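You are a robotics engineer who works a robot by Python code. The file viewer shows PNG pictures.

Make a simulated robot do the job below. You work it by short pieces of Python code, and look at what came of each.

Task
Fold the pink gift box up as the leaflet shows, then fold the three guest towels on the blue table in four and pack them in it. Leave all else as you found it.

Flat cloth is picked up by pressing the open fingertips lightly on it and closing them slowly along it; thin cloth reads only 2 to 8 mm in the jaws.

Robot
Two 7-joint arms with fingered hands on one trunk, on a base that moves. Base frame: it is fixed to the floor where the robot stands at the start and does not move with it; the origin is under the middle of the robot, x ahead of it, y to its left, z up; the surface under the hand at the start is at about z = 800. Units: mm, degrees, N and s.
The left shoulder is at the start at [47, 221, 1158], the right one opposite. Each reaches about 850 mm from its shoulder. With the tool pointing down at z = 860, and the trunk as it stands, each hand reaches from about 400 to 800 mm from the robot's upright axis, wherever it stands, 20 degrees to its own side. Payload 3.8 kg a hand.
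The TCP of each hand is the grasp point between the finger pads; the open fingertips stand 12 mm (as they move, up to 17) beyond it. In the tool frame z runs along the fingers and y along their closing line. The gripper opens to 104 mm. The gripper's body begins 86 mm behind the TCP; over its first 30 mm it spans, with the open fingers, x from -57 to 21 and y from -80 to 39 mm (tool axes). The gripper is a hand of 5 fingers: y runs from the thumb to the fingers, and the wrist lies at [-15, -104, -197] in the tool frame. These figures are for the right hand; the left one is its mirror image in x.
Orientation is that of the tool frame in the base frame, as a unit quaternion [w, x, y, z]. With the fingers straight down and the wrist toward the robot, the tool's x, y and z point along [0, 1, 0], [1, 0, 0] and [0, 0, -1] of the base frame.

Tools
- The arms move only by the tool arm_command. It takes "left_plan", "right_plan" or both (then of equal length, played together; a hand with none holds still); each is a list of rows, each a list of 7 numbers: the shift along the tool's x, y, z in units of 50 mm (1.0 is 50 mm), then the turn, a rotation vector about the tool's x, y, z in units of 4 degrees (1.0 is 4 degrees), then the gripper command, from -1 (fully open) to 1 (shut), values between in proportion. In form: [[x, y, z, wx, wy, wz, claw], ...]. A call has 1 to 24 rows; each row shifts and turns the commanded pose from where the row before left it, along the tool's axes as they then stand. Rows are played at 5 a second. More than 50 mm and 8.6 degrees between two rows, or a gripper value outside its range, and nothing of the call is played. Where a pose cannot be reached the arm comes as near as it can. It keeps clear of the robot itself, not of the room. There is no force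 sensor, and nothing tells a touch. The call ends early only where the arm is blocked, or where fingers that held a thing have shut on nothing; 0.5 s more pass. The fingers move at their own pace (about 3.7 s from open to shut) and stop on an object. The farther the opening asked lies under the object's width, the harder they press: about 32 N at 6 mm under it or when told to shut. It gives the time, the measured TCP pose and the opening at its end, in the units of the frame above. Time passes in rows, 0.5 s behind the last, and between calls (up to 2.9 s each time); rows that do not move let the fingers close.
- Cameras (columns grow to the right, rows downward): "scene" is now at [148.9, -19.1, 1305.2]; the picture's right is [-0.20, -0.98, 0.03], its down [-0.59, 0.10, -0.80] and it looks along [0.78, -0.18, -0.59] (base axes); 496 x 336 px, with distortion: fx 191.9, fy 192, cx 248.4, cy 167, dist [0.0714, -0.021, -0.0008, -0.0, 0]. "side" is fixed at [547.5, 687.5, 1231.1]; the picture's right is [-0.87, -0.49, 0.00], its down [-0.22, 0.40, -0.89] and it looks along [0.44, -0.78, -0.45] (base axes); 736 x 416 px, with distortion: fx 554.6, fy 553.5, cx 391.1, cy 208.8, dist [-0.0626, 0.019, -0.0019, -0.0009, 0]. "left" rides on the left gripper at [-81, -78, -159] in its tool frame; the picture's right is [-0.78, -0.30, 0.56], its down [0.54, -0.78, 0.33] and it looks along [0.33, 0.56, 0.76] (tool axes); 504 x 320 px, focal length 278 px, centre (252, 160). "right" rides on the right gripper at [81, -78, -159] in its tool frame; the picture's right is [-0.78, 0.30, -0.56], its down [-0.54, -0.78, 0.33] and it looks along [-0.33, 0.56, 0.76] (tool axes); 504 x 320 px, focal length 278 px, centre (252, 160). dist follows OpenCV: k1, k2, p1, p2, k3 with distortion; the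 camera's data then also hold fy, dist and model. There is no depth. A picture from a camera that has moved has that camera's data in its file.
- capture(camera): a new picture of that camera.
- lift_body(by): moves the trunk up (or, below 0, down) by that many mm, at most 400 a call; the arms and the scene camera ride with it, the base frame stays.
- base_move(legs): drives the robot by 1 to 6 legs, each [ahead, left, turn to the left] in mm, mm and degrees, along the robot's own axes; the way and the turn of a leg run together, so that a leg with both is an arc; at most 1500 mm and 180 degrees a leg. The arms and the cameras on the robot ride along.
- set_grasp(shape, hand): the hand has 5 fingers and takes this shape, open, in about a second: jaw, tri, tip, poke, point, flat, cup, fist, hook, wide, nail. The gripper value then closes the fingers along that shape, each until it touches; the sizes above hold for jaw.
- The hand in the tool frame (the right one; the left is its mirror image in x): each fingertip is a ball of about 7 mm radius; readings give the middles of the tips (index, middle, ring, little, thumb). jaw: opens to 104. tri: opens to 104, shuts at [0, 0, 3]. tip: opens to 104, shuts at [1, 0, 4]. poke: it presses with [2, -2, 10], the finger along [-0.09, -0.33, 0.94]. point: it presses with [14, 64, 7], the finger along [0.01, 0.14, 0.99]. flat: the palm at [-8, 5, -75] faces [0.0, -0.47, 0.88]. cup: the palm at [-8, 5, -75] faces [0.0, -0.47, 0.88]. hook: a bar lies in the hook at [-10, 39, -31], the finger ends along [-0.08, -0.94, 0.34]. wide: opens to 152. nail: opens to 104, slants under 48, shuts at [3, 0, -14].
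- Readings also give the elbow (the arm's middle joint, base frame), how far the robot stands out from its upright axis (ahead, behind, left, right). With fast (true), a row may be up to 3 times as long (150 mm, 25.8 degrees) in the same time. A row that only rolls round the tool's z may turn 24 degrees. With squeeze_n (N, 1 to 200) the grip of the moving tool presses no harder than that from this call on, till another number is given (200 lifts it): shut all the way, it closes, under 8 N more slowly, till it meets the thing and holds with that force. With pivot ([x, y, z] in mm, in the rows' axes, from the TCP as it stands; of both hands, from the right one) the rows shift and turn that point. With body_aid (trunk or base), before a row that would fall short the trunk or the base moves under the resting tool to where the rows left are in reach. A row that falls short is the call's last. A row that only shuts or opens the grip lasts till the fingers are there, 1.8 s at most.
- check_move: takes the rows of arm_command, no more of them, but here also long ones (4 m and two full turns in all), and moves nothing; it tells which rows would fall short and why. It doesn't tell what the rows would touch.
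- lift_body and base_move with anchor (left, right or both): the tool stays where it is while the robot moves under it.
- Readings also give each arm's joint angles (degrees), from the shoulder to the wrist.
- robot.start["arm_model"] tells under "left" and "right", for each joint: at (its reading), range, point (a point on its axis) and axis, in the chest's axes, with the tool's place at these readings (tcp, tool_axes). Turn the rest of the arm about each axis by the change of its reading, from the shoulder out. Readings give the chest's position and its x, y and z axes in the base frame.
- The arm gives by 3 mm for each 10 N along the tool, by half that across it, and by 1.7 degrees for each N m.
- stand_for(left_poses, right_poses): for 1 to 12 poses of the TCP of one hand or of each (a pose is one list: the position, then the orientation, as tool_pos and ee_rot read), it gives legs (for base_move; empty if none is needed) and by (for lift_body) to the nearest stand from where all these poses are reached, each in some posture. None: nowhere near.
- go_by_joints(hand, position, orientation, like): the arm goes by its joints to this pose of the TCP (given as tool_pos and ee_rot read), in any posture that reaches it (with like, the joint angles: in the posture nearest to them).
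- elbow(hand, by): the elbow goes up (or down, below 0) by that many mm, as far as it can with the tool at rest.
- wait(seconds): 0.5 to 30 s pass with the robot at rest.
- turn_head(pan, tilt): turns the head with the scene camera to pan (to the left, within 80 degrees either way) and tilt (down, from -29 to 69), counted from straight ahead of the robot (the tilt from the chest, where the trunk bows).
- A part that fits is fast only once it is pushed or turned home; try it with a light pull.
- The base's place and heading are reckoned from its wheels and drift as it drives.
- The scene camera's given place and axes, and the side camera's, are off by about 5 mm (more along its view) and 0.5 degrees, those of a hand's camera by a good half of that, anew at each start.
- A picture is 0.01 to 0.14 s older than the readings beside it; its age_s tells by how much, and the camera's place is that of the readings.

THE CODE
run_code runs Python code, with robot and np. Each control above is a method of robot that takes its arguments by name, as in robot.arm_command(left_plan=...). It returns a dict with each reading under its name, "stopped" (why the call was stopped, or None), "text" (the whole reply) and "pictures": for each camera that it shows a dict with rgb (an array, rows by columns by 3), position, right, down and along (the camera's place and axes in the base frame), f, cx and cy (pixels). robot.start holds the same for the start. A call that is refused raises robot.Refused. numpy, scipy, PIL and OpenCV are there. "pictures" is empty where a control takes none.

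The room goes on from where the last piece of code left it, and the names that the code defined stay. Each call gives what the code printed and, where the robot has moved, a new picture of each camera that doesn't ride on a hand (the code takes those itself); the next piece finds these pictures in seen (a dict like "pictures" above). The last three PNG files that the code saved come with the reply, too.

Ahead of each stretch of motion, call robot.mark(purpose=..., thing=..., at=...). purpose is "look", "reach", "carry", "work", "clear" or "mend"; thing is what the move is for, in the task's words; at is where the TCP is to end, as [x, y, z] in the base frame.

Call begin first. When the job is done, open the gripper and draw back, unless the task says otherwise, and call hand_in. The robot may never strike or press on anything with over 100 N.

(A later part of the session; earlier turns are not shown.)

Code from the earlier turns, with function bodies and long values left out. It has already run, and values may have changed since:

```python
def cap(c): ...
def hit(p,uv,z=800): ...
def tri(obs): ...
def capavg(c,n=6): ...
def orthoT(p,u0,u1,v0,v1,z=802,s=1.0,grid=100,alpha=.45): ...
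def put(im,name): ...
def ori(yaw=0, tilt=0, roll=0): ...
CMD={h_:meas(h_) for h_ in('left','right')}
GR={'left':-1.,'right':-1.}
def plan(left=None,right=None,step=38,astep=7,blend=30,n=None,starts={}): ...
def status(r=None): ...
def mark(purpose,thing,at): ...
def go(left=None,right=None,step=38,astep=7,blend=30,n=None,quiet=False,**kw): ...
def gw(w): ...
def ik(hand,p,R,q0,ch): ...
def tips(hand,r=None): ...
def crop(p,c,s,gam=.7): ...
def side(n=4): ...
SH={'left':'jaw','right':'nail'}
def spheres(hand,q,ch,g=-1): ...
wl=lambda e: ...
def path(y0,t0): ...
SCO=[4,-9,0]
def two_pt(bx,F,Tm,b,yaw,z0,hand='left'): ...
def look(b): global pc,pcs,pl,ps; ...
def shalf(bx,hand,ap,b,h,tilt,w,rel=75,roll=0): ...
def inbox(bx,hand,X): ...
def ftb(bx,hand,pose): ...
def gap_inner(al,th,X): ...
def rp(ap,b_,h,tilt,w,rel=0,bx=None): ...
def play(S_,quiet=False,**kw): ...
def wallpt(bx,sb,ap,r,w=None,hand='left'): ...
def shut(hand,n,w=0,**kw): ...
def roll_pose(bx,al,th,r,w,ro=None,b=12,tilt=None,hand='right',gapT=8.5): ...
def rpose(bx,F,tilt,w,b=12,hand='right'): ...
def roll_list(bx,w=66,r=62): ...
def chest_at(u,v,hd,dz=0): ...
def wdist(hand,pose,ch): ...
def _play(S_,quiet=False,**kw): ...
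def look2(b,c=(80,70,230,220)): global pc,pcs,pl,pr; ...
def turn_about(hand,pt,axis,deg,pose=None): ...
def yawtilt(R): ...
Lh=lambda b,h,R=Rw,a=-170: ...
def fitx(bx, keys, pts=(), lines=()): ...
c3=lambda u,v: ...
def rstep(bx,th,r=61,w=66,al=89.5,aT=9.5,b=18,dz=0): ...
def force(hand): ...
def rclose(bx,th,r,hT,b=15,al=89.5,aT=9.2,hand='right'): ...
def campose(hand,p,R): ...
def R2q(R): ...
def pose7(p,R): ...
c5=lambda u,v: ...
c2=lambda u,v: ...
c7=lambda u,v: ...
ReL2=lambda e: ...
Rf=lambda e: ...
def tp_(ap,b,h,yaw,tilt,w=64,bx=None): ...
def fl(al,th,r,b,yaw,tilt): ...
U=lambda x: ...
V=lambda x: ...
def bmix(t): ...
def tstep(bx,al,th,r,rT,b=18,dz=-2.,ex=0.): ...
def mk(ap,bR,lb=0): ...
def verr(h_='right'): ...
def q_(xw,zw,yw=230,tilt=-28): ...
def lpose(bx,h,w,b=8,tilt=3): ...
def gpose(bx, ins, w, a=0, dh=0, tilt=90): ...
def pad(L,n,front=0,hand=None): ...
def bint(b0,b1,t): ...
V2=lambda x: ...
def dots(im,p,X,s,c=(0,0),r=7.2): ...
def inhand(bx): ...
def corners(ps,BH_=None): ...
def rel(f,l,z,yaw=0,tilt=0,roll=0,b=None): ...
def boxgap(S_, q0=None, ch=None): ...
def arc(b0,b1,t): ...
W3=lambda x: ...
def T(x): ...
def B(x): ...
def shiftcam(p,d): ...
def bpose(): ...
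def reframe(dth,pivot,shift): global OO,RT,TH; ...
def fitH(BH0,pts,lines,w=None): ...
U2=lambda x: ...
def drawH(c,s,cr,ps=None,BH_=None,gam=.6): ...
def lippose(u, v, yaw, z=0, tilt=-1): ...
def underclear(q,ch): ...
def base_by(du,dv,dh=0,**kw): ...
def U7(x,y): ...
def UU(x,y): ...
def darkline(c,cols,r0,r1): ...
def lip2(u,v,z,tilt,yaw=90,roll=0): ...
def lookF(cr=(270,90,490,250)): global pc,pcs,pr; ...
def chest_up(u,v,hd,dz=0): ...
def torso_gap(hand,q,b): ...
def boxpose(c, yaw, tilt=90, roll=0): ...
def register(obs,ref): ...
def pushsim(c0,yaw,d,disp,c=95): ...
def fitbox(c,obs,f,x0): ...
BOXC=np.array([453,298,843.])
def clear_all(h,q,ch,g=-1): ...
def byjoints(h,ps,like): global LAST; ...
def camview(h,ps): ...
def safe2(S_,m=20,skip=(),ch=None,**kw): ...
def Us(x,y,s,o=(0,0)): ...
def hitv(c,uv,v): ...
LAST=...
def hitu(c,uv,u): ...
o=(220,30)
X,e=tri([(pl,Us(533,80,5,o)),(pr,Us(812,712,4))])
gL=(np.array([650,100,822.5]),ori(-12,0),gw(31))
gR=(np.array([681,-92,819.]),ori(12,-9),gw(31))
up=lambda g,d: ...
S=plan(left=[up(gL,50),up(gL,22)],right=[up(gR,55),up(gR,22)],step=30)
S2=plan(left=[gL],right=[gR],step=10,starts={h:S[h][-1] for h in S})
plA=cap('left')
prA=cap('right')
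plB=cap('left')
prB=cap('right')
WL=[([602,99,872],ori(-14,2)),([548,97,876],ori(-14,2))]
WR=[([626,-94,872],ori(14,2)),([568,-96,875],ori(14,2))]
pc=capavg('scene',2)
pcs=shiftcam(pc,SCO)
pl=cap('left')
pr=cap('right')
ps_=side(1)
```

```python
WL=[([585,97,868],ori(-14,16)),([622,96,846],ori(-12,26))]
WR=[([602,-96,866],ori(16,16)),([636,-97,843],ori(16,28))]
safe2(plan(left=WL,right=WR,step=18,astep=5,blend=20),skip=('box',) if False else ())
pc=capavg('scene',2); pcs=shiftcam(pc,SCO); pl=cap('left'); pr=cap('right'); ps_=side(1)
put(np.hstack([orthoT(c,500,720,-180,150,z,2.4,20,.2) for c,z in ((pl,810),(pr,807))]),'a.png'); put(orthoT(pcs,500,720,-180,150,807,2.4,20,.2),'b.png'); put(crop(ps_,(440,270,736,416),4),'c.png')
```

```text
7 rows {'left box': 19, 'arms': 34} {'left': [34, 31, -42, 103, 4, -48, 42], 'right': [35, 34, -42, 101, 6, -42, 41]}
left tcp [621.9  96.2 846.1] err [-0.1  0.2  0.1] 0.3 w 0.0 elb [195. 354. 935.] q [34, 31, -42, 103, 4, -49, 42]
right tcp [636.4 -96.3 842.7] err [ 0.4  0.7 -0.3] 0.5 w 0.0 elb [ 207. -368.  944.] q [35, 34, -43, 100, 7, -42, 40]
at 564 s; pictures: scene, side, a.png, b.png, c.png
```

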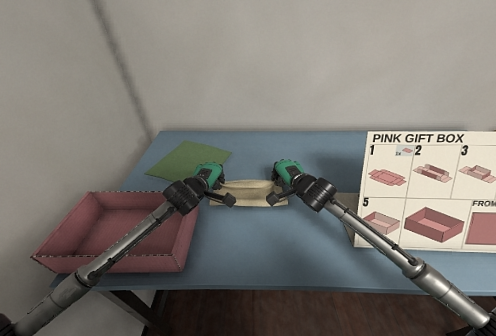

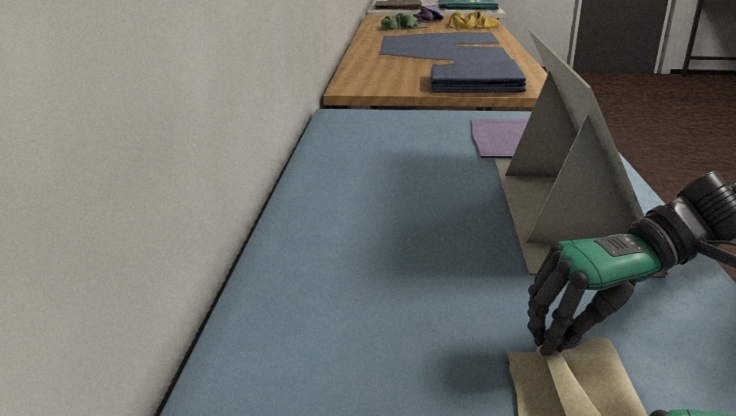

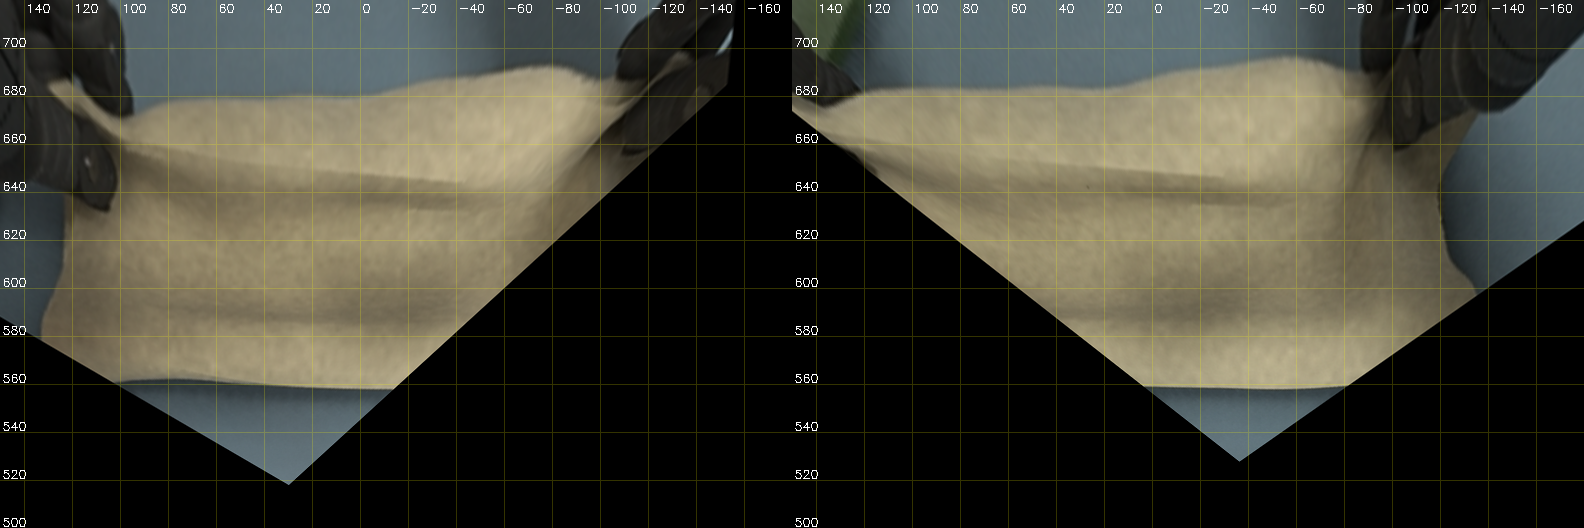

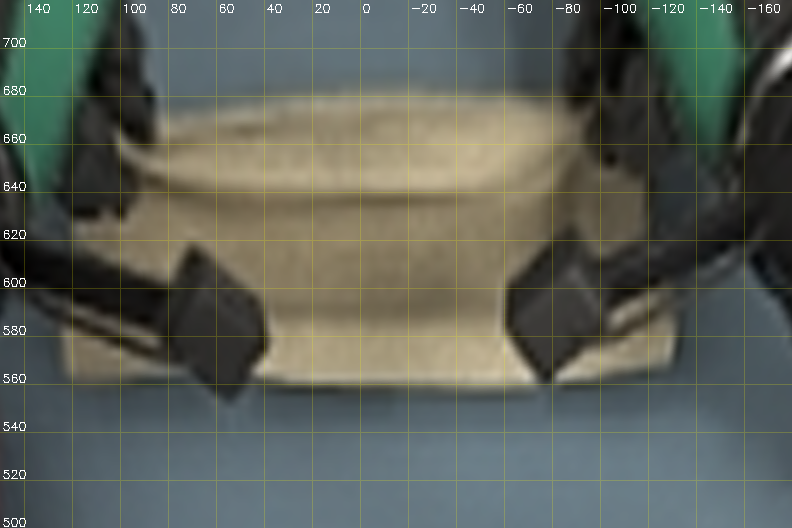

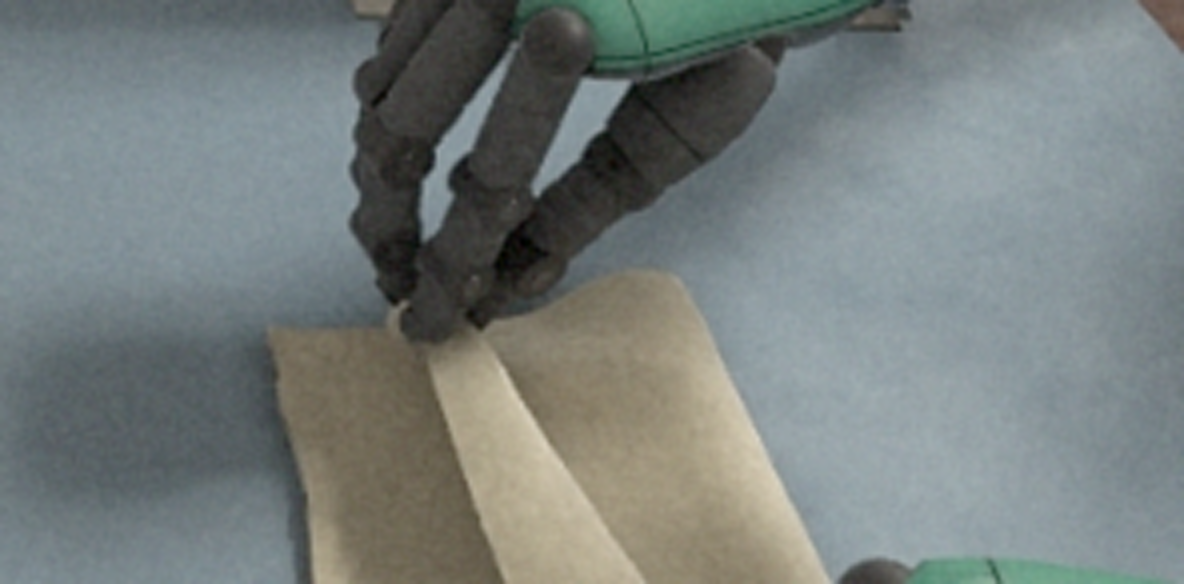

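```python
go(left=[([615,96,827],ori(-12,22))],right=[([637,-97,823.5],ori(16,24))],step=10,quiet=True)
def release(hs,w=34,n=5,**kw):
    S_={}
    for h in hs:
        p_,R_=CMD[h][:2]; S_[h]=[(p_+R_[:,1]*(w/2)*min(1,(i+1)/n),R_,gw(w)) for i in range(n+1)]
    return play(S_,quiet=True,**kw)
mark('clear','beige towel',CMD['right'][0]+[0,0,100])
release(('left','right'))
pL,RL=CMD['left'][:2]; pR,RR=CMD['right'][:2]
safe2(plan(left=[(pL+[0,0,35],RL),([610,125,930],ori(-50,4),gw(55))],right=[(pR+[0,0,35],RR),([570,-160,990],ori(20,8),gw(44))],step=30))
pc=capavg('scene',4); pcs=shiftcam(pc,SCO); pl=capavg('left',2); pr=capavg('right',2); ps_=side(3)
put(np.hstack([orthoT(c,500,720,-180,150,z,2.4,20,.2) for c,z in ((pl,811),(pr,808))]),'a.png'); put(crop(pl,(0,0,504,320),2.5,.7),'b.png'); put(crop(ps_,(440,270,736,416),4),'c.png')
```

```text
8 rows {'left box': 32, 'arms': 47} {'left': [62, 38, -47, 88, 72, -68, -16], 'right': [53, 48, -36, 115, 49, -77, 27]}
left tcp [610.8 124.2 930.8] err [ 0.8 -0.8  0.8] 0.2 w 54.2 elb [ 270.  381. 1032.] q [62, 37, -45, 88, 71, -69, -16]
right tcp [ 570.8 -159.7  989.7] err [ 0.8  0.3 -0.3] 0.3 w 43.9 elb [ 238. -426. 1032.] q [54, 48, -36, 115, 50, -77, 26]
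at 569 s; pictures: scene, side, a.png, b.png, c.png
```

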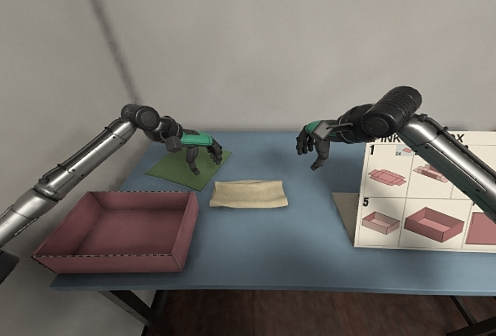

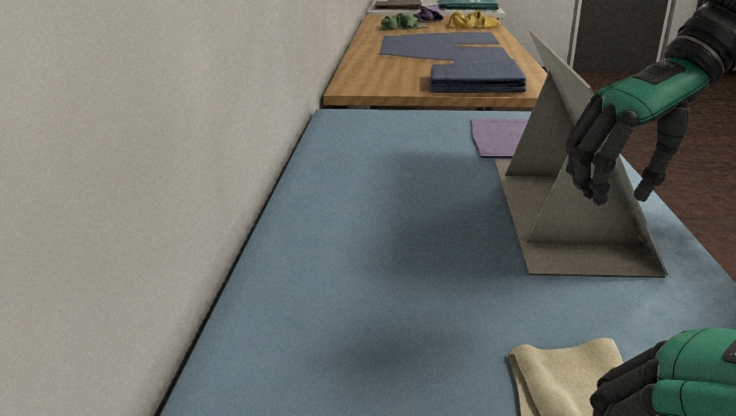

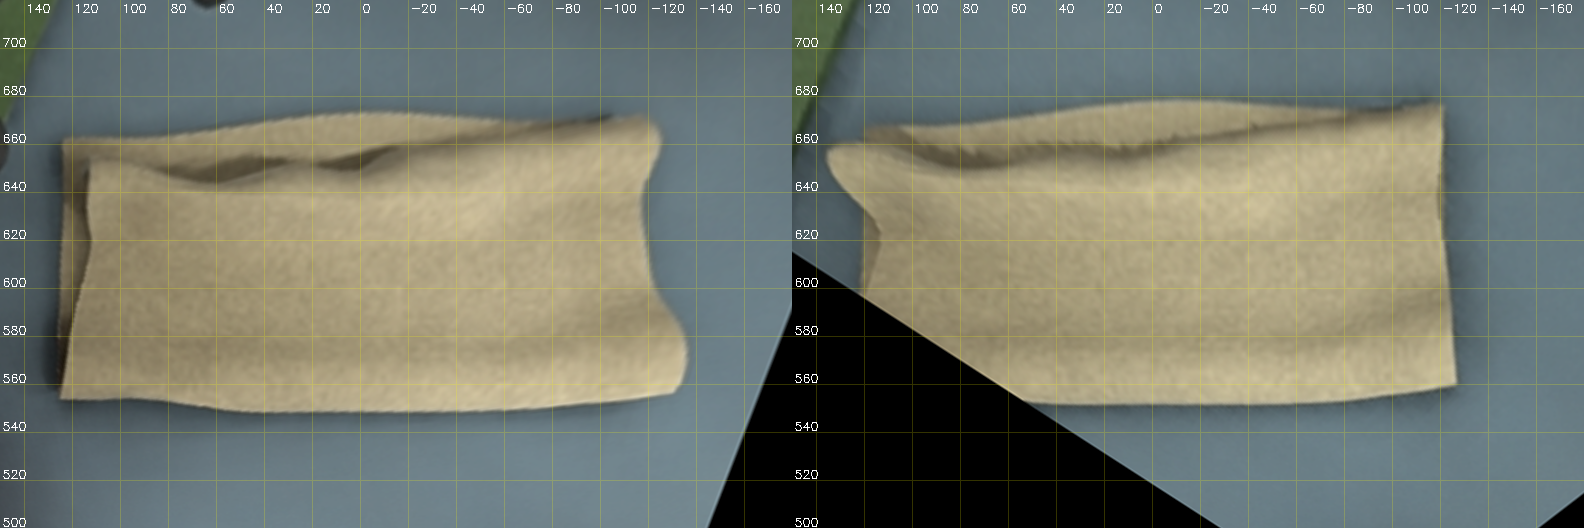

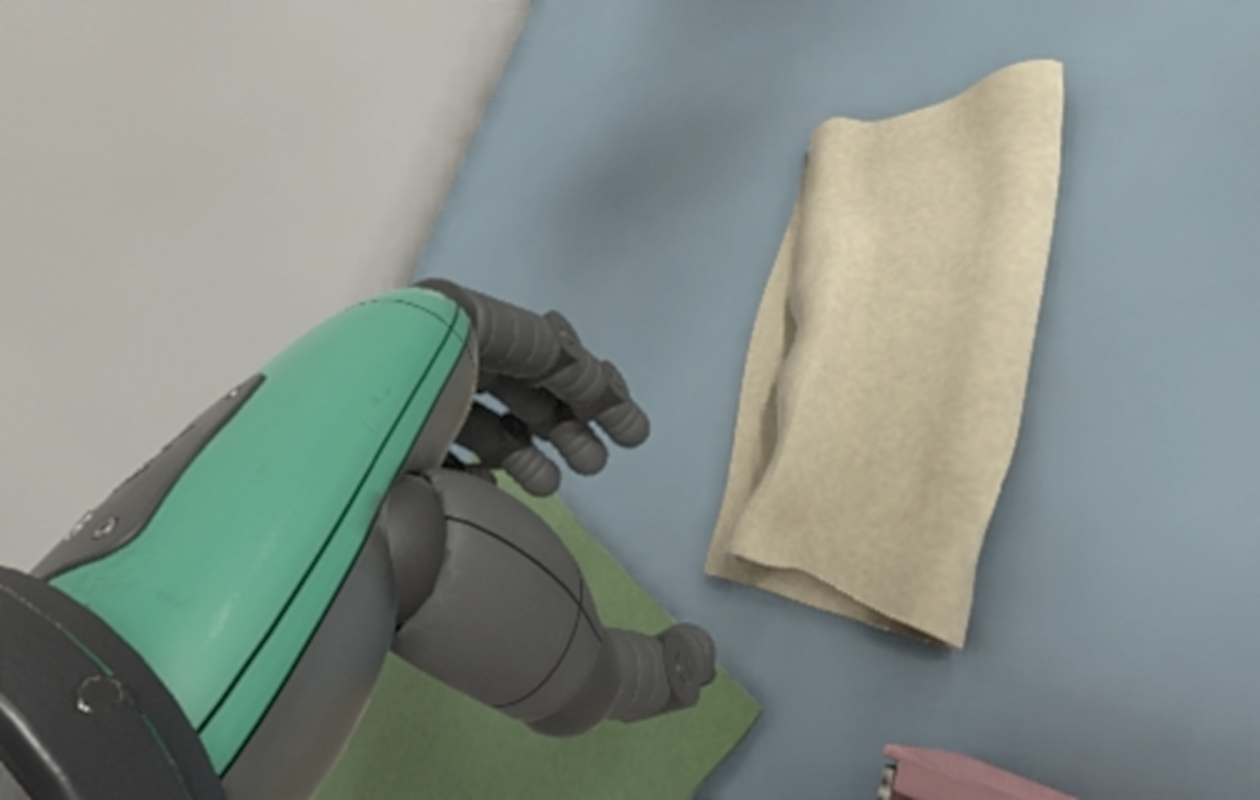

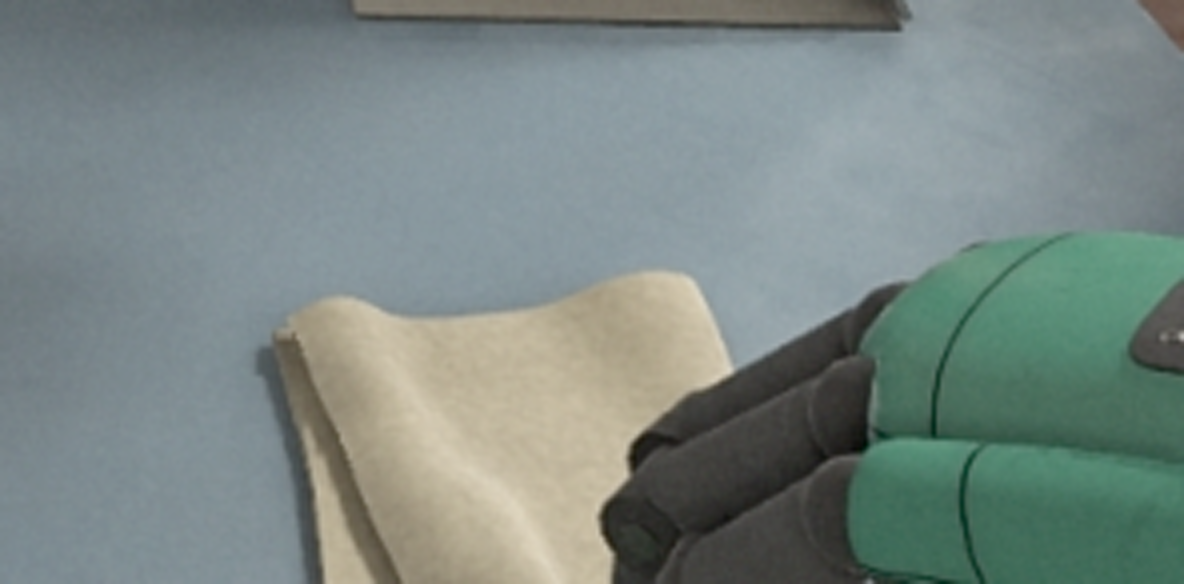

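```python
gL=(np.array([603,2,820.]),ori(-89,0),gw(66))
mark('reach','beige towel',gL[0])
S=plan(left=[([605,30,885],ori(-80,0),gw(66)),up(gL,22)],step=30,astep=7)
S2=plan(left=[gL],step=9,starts={h:S[h][-1] for h in S})
safe2({h:S[h]+S2[h] for h in S}); print(tips('left')); plA=cap('left'); prA=cap('right')
mark('work','fold the beige towel in four',gL[0]+[0,0,50])
play({'left':[(gL[0],gL[1],1.)]*2},squeeze_n=12); print(LAST['left_fingertips']); plB=cap('left'); prB=cap('right')
pc=capavg('scene',2); ps_=side(1)
put(np.hstack([crop(c,(100,40,504,320),2,.7) for c in (plA,plB)]),'a.png'); put(np.hstack([crop(c,(0,0,300,280),2.5,.7) for c in (prA,prB)]),'b.png'); put(crop(pc,(190,140,310,230),9),'c.png')
```

```text
11 rows {'left box': 47} {'left': [67, 11, -54, 52, 81, -73, -63]}
left tcp [603.9   1.1 821.7] err [ 0.9 -0.9  1.7] 0.1 w 66.6 elb [ 321.  251. 1025.] q [67, 10, -53, 52, 80, -74, -63]
right tcp [ 570.5 -160.   989.7] err [ 0.5  0.  -0.3] 0.3 w 43.9 elb [ 238. -426. 1032.] q [54, 48, -36, 115, 50, -77, 26]
[[598.5 -39.4 818.1]
 [615.1 -39.1 817.6]
 [632.2 -38.8 820.7]
 [647.2 -40.3 833.5]
 [603.3  42.8 818.9]]
left tcp [6.039e+02 6.000e-01 8.228e+02] err [ 0.9 -1.4  2.8] 0.2 w 0.0 elb [ 321.  251. 1025.] q [67, 10, -53, 52, 80, -74, -63]
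right tcp [ 570.4 -159.9  989.8] err [ 0.4  0.1 -0.2] 0.3 w 43.9 elb [ 238. -426. 1032.] q [54, 48, -36, 115, 50, -77, 26]
[[-6.6, 4.8, 5.4], [11.3, 4.2, 4.9], [27.8, 0.1, 2.2], [43.6, 0.8, -12.4], [0.0, -17.0, 4.0]]
at 575 s; pictures: scene, side, a.png, b.png, c.png
```

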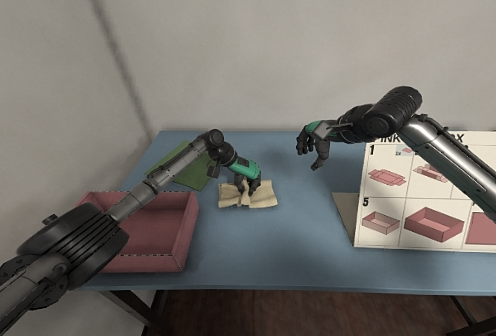

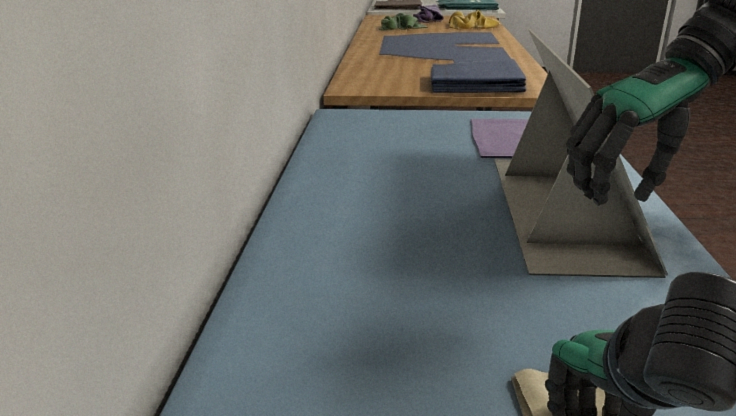

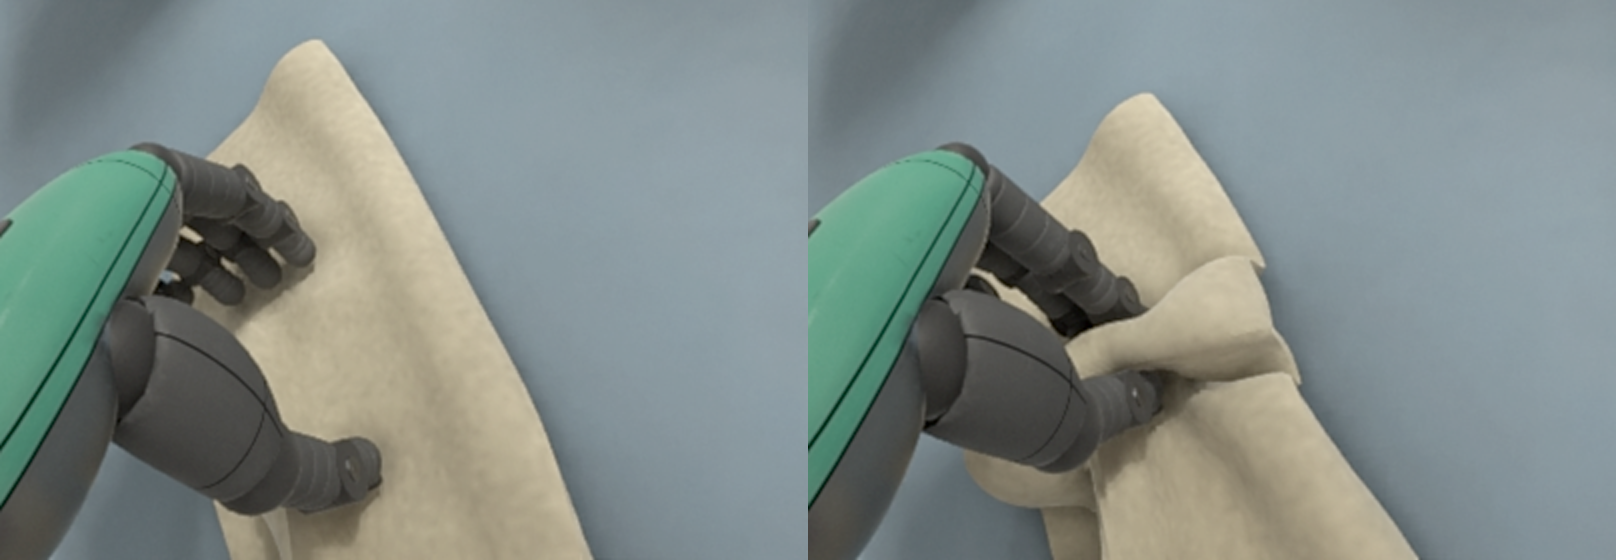

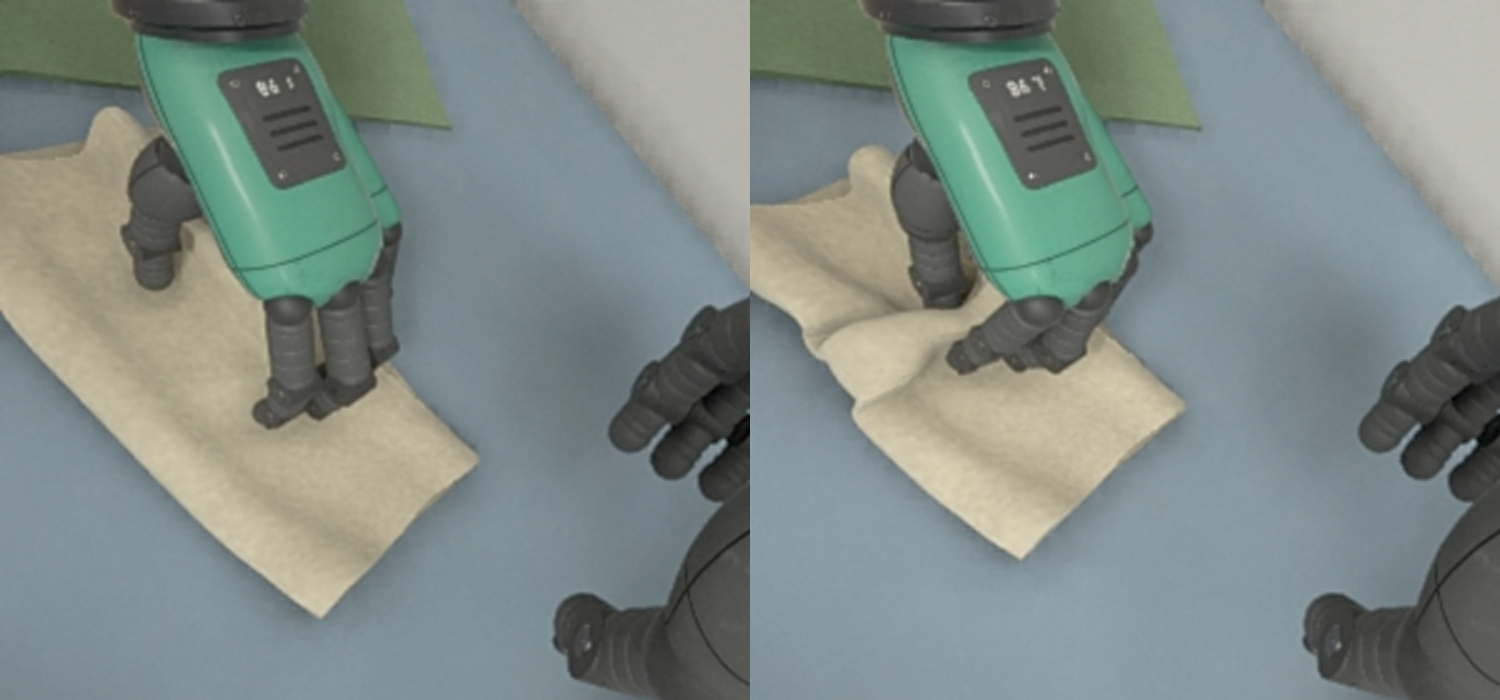

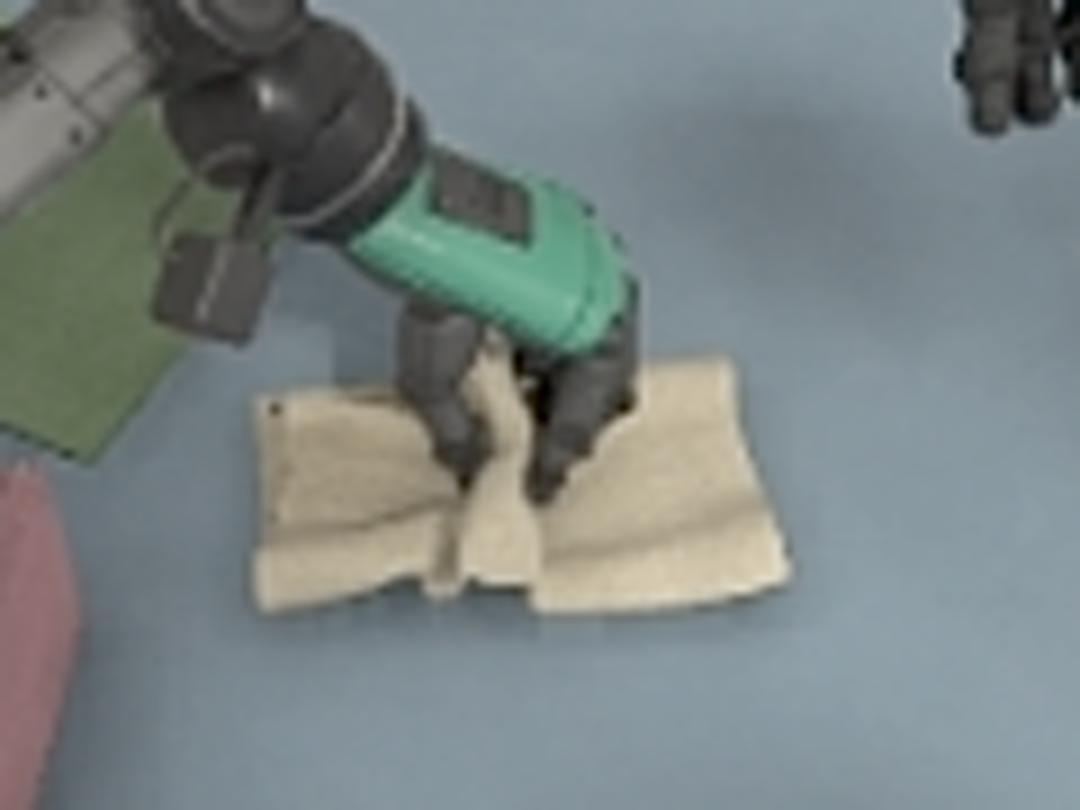

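```python
mark('work','fold the beige towel in four',[595,15,965])
safe2(plan(left=[([603,2,900],ori(-89,0)),([590,15,975],ori(-80,0))],step=20)); print(LAST['left_fingertips'])
pc=capavg('scene',2); pcs=shiftcam(pc,SCO); ps_=side(1); pr=cap('right'); pl=cap('left')
put(crop(pc,(170,100,310,230),8),'a.png'); put(np.hstack([crop(pr,(0,0,300,320),2.5,.7),crop(pl,(200,0,504,320),2.5,.7)]),'b.png'); put(crop(ps_,(436,150,736,416),3.5),'c.png')
```

```text
9 rows {} {'left': [74, 18, -49, 73, 80, -83, -38]}
left tcp [590.3  14.7 975.1] err [ 0.3 -0.3  0.1] 0.2 w 0.0 elb [ 330.  295. 1066.] q [74, 19, -49, 73, 80, -83, -38]
right tcp [ 570.8 -160.   989.5] err [ 0.8 -0.  -0.5] 0.3 w 43.9 elb [ 238. -426. 1032.] q [54, 48, -36, 115, 50, -77, 26]
[[-5.0, 4.5, 4.7], [11.3, 4.2, 4.9], [27.8, 0.1, 2.2], [43.6, 0.8, -12.4], [1.5, -16.9, 3.2]]
at 578 s; pictures: scene, side, a.png, b.png, c.png
```

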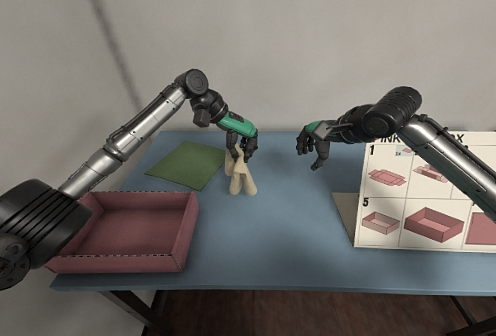

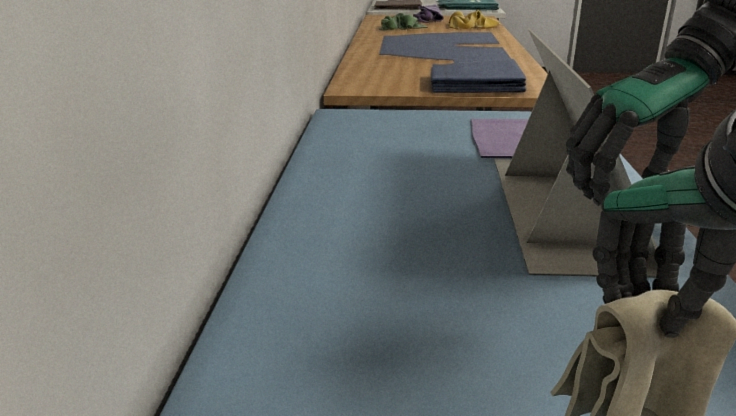

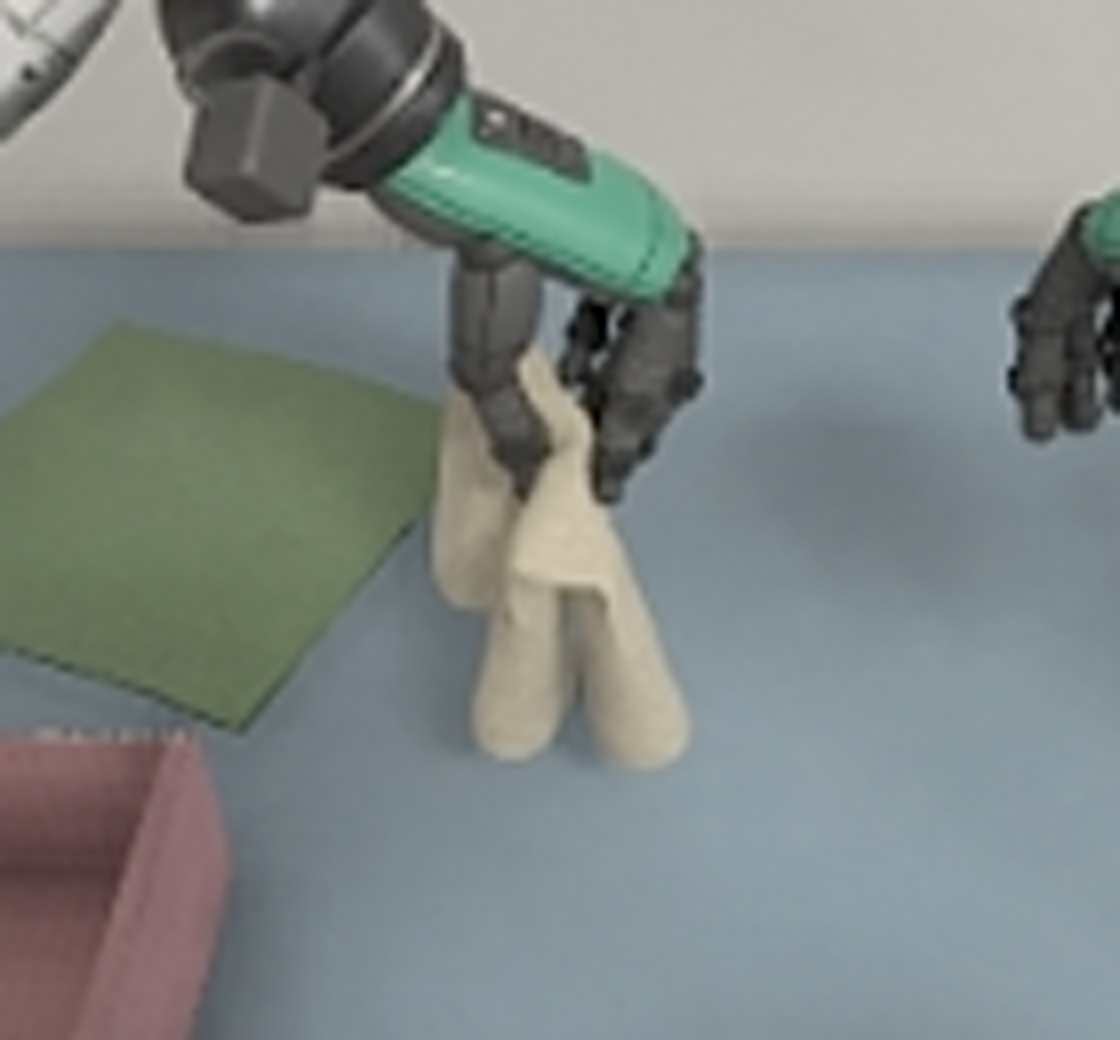

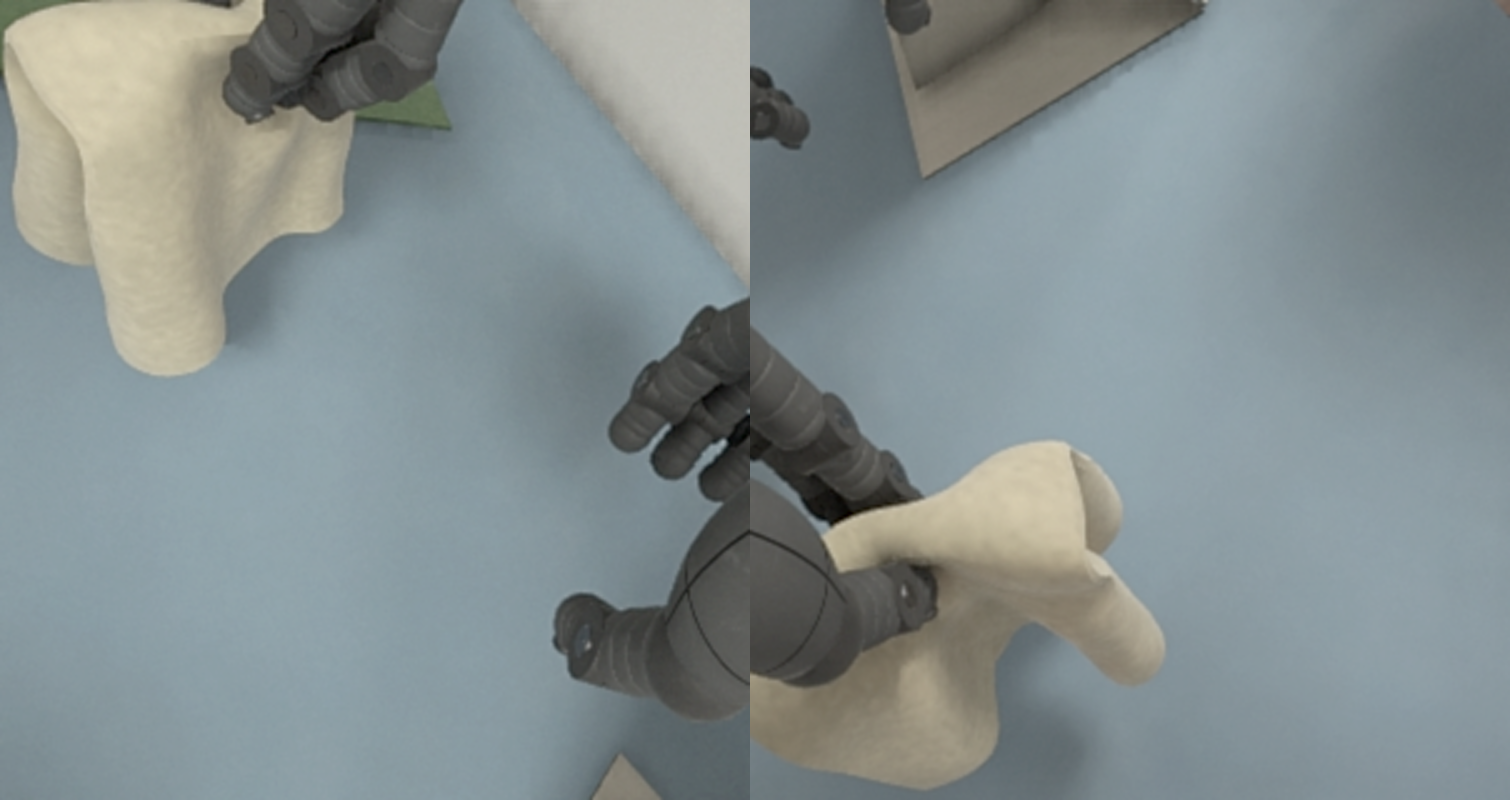

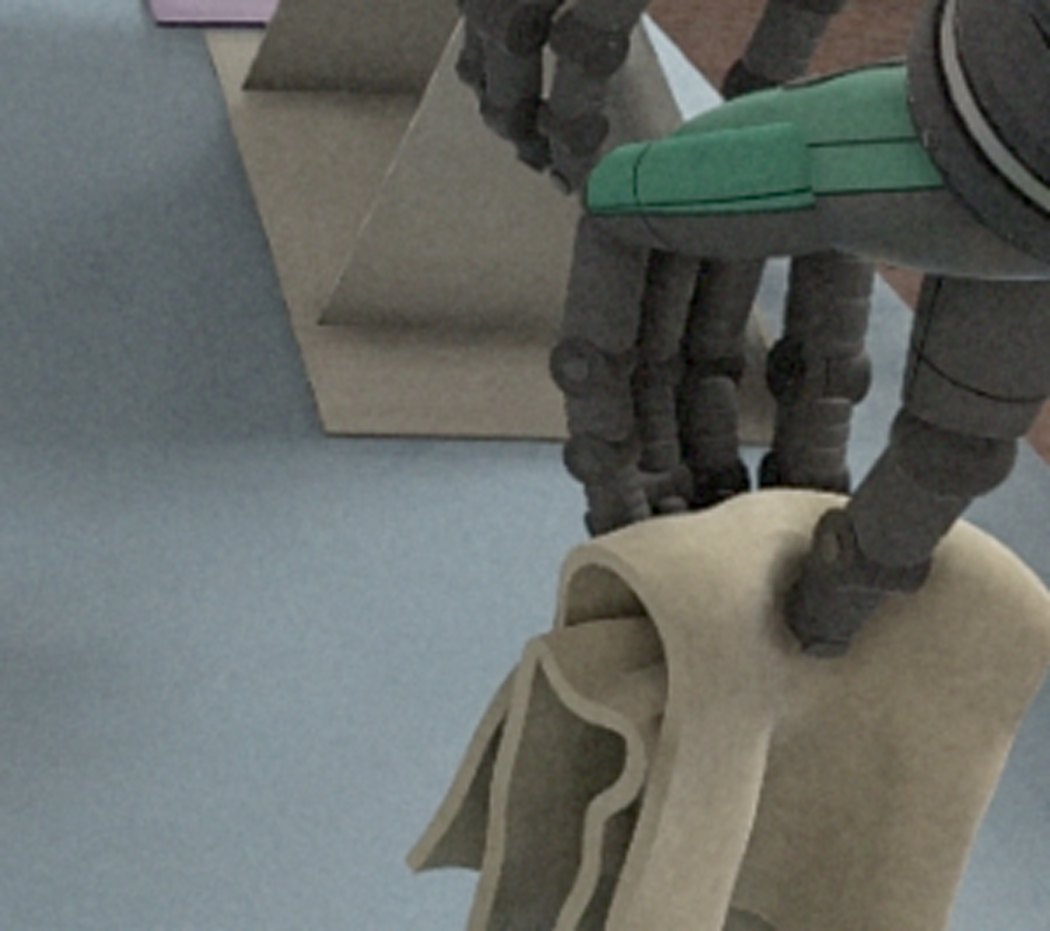

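```python
def inbox_gap(h,q,ch,g,C=None):
    C=BOXC if C is None else C
    X,nm=spheres(h,q,ch,g); L=X[:,:3]-C; best=(1e9,'')
    for c,hs in (((92,0,0),(1.5,149,46)),((-92,0,0),(1.5,149,46)),((0,145,0),(93,4,46)),((0,-145,0),(93,4,46))):
        d=np.linalg.norm(np.maximum(0,np.abs(L-c)-hs),axis=1)-X[:,3]; j=d.argmin()
        if d[j]<best[0]: best=(round(d[j]),nm[j])
    return best
put(np.hstack([orthoT(pcs,330,600,100,480,z,2,20,.2) for z in (803,886)]),'a.png')
WL=[([520,130,1005],ori(-86,-10)),([447,330,1000],ori(-90,-25)),([444,378,915],ori(-90,-30)),([444,340,833],ori(-90,-30))]
for bb in (bpose(),(-20,-60,0),(-40,-90,0),(20,-80,12)):
    ch=chest_at(*bb); q=np.array(LAST['left_joint angles'],float); print(np.round(bb))
    S=plan(left=WL,step=30)
    for i,ps in enumerate(S['left']):
        q,e=ik('left',ps[0],ps[1],q,ch)
        if i%4==0 or i>len(S['left'])-3: print('  ',ps[0].round(),q.round(),round(e,1),clear_all('left',q,ch,1)['wall'],inbox_gap('left',q,ch,1))
```

```text
[16. -1.  1.]
   [581.  30. 979.] [ 74.  21. -49.  76.  81. -85. -38.] 0.0 146 (124, 'upper')
   [ 522.  129. 1003.] [ 72.  36. -46.  92.  87. -97. -38.] 0.0 76 (104, 'fing')
   [ 480.  239. 1002.] [  69.   52.  -44.  101.   91. -103.  -45.] 0.0 14 (109, 'fing')
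   [446. 343. 976.] [  62.   68.  -42.  106.   91. -102.  -57.] 0.0 -30 (101, 'fing')
   [444. 356. 868.] [ 51.  69. -47. 105.  81. -90. -60.] 0.0 -31 (49, 'fing')
   [444. 346. 845.] [ 49.  67. -48. 105.  79. -87. -59.] 0.0 -27 (49, 'fing')
   [444. 340. 833.] [ 48.  66. -49. 105.  77. -86. -59.] 0.2 -25 (45, 'knuck')
[-20 -60   0]
   [581.  30. 979.] [ 76.  24. -47.  67.  84. -87. -48.] 0.2 194 (138, 'thumb')
   [ 522.  129. 1003.] [ 74.  39. -45.  82.  88. -99. -49.] 0.0 126 (104, 'fing')
   [ 480.  239. 1002.] [  71.   54.  -43.   89.   91. -104.  -57.] 0.0 69 (109, 'fing')
   [446. 343. 976.] [  65.   67.  -43.   92.   89. -104.  -69.] 0.0 32 (101, 'fing')
   [444. 356. 868.] [ 54.  68. -47.  92.  82. -90. -72.] 0.0 31 (49, 'fing')
   [444. 346. 845.] [ 52.  67. -48.  92.  80. -88. -71.] 0.0 35 (49, 'fing')
   [444. 340. 833.] [ 51.  66. -48.  92.  80. -86. -70.] 0.2 36 (45, 'knuck')
[-40 -90   0]
   [581.  30. 979.] [ 78.  24. -46.  58.  85. -89. -54.] 0.0 226 (139, 'thumb')
   [ 522.  129. 1003.] [  76.   39.  -45.   75.   88. -100.  -55.] 0.0 157 (104, 'fing')
   [ 480.  239. 1002.] [  74.   53.  -45.   81.   89. -105.  -63.] 0.0 103 (109, 'fing')
   [446. 343. 976.] [  69.   65.  -45.   83.   86. -105.  -75.] 0.0 69 (101, 'fing')
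   [444. 356. 868.] [ 57.  65. -48.  83.  81. -91. -78.] 0.0 68 (49, 'fing')
   [444. 346. 845.] [ 55.  64. -49.  83.  80. -89. -77.] 0.0 71 (49, 'fing')
   [444. 340. 833.] [ 54.  64. -49.  83.  79. -87. -77.] 0.2 73 (45, 'knuck')
[ 20 -80  12]
   [581.  30. 979.] [ 78.  13. -51.  64.  84. -88. -50.] 0.0 207 (138, 'thumb')
   [ 522.  129. 1003.] [  77.   28.  -49.   80.   88. -100.  -51.] 0.0 139 (104, 'fing')
   [ 480.  239. 1002.] [  77.   43.  -49.   87.   89. -105.  -60.] 0.0 85 (109, 'fing')
   [446. 343. 976.] [  73.   55.  -50.   89.   86. -106.  -72.] 0.0 51 (101, 'fing')
   [444. 356. 868.] [ 61.  55. -52.  89.  77. -95. -76.] 0.0 54 (49, 'fing')
   [444. 346. 845.] [ 59.  54. -53.  89.  76. -92. -75.] 0.0 57 (49, 'fing')
   [444. 340. 833.] [ 58.  54. -54.  89.  75. -91. -74.] 0.2 59 (45, 'knuck')
at 578 s; pictures: a.png
```

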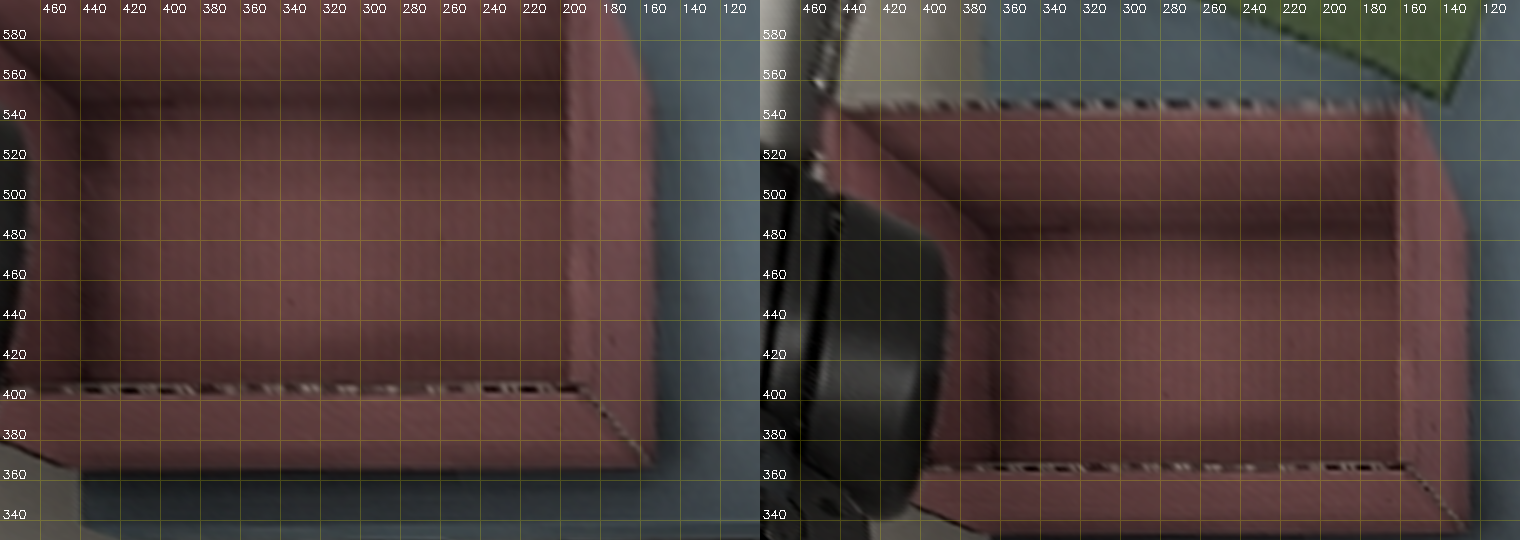

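```python
status(); print(bpose(), GR, SH)
ps=side(); pc=capavg('scene',4)
put(crop(ps,(0,0,736,416),2),'a.png'); put(crop(pc,(0,0,496,336),2.5),'b.png')
```

```text
left tcp [590.3  14.7 975.1] err [ 0.3 -0.3  0.1] 0.2 w 0.0 elb [ 330.  295. 1066.] q [74, 19, -49, 73, 80, -83, -38]
right tcp [ 570.8 -160.   989.5] err [ 0.8 -0.  -0.5] 0.3 w 43.9 elb [ 238. -426. 1032.] q [54, 48, -36, 115, 50, -77, 26]
(np.float64(15.78264489661833), np.float64(-1.213534085838742), np.float64(1.0523741624134964)) {'left': np.float64(1.0), 'right': np.float64(0.15384615384615388)} {'left': 'jaw', 'right': 'jaw'}
at 579 s; pictures: a.png, b.png
```

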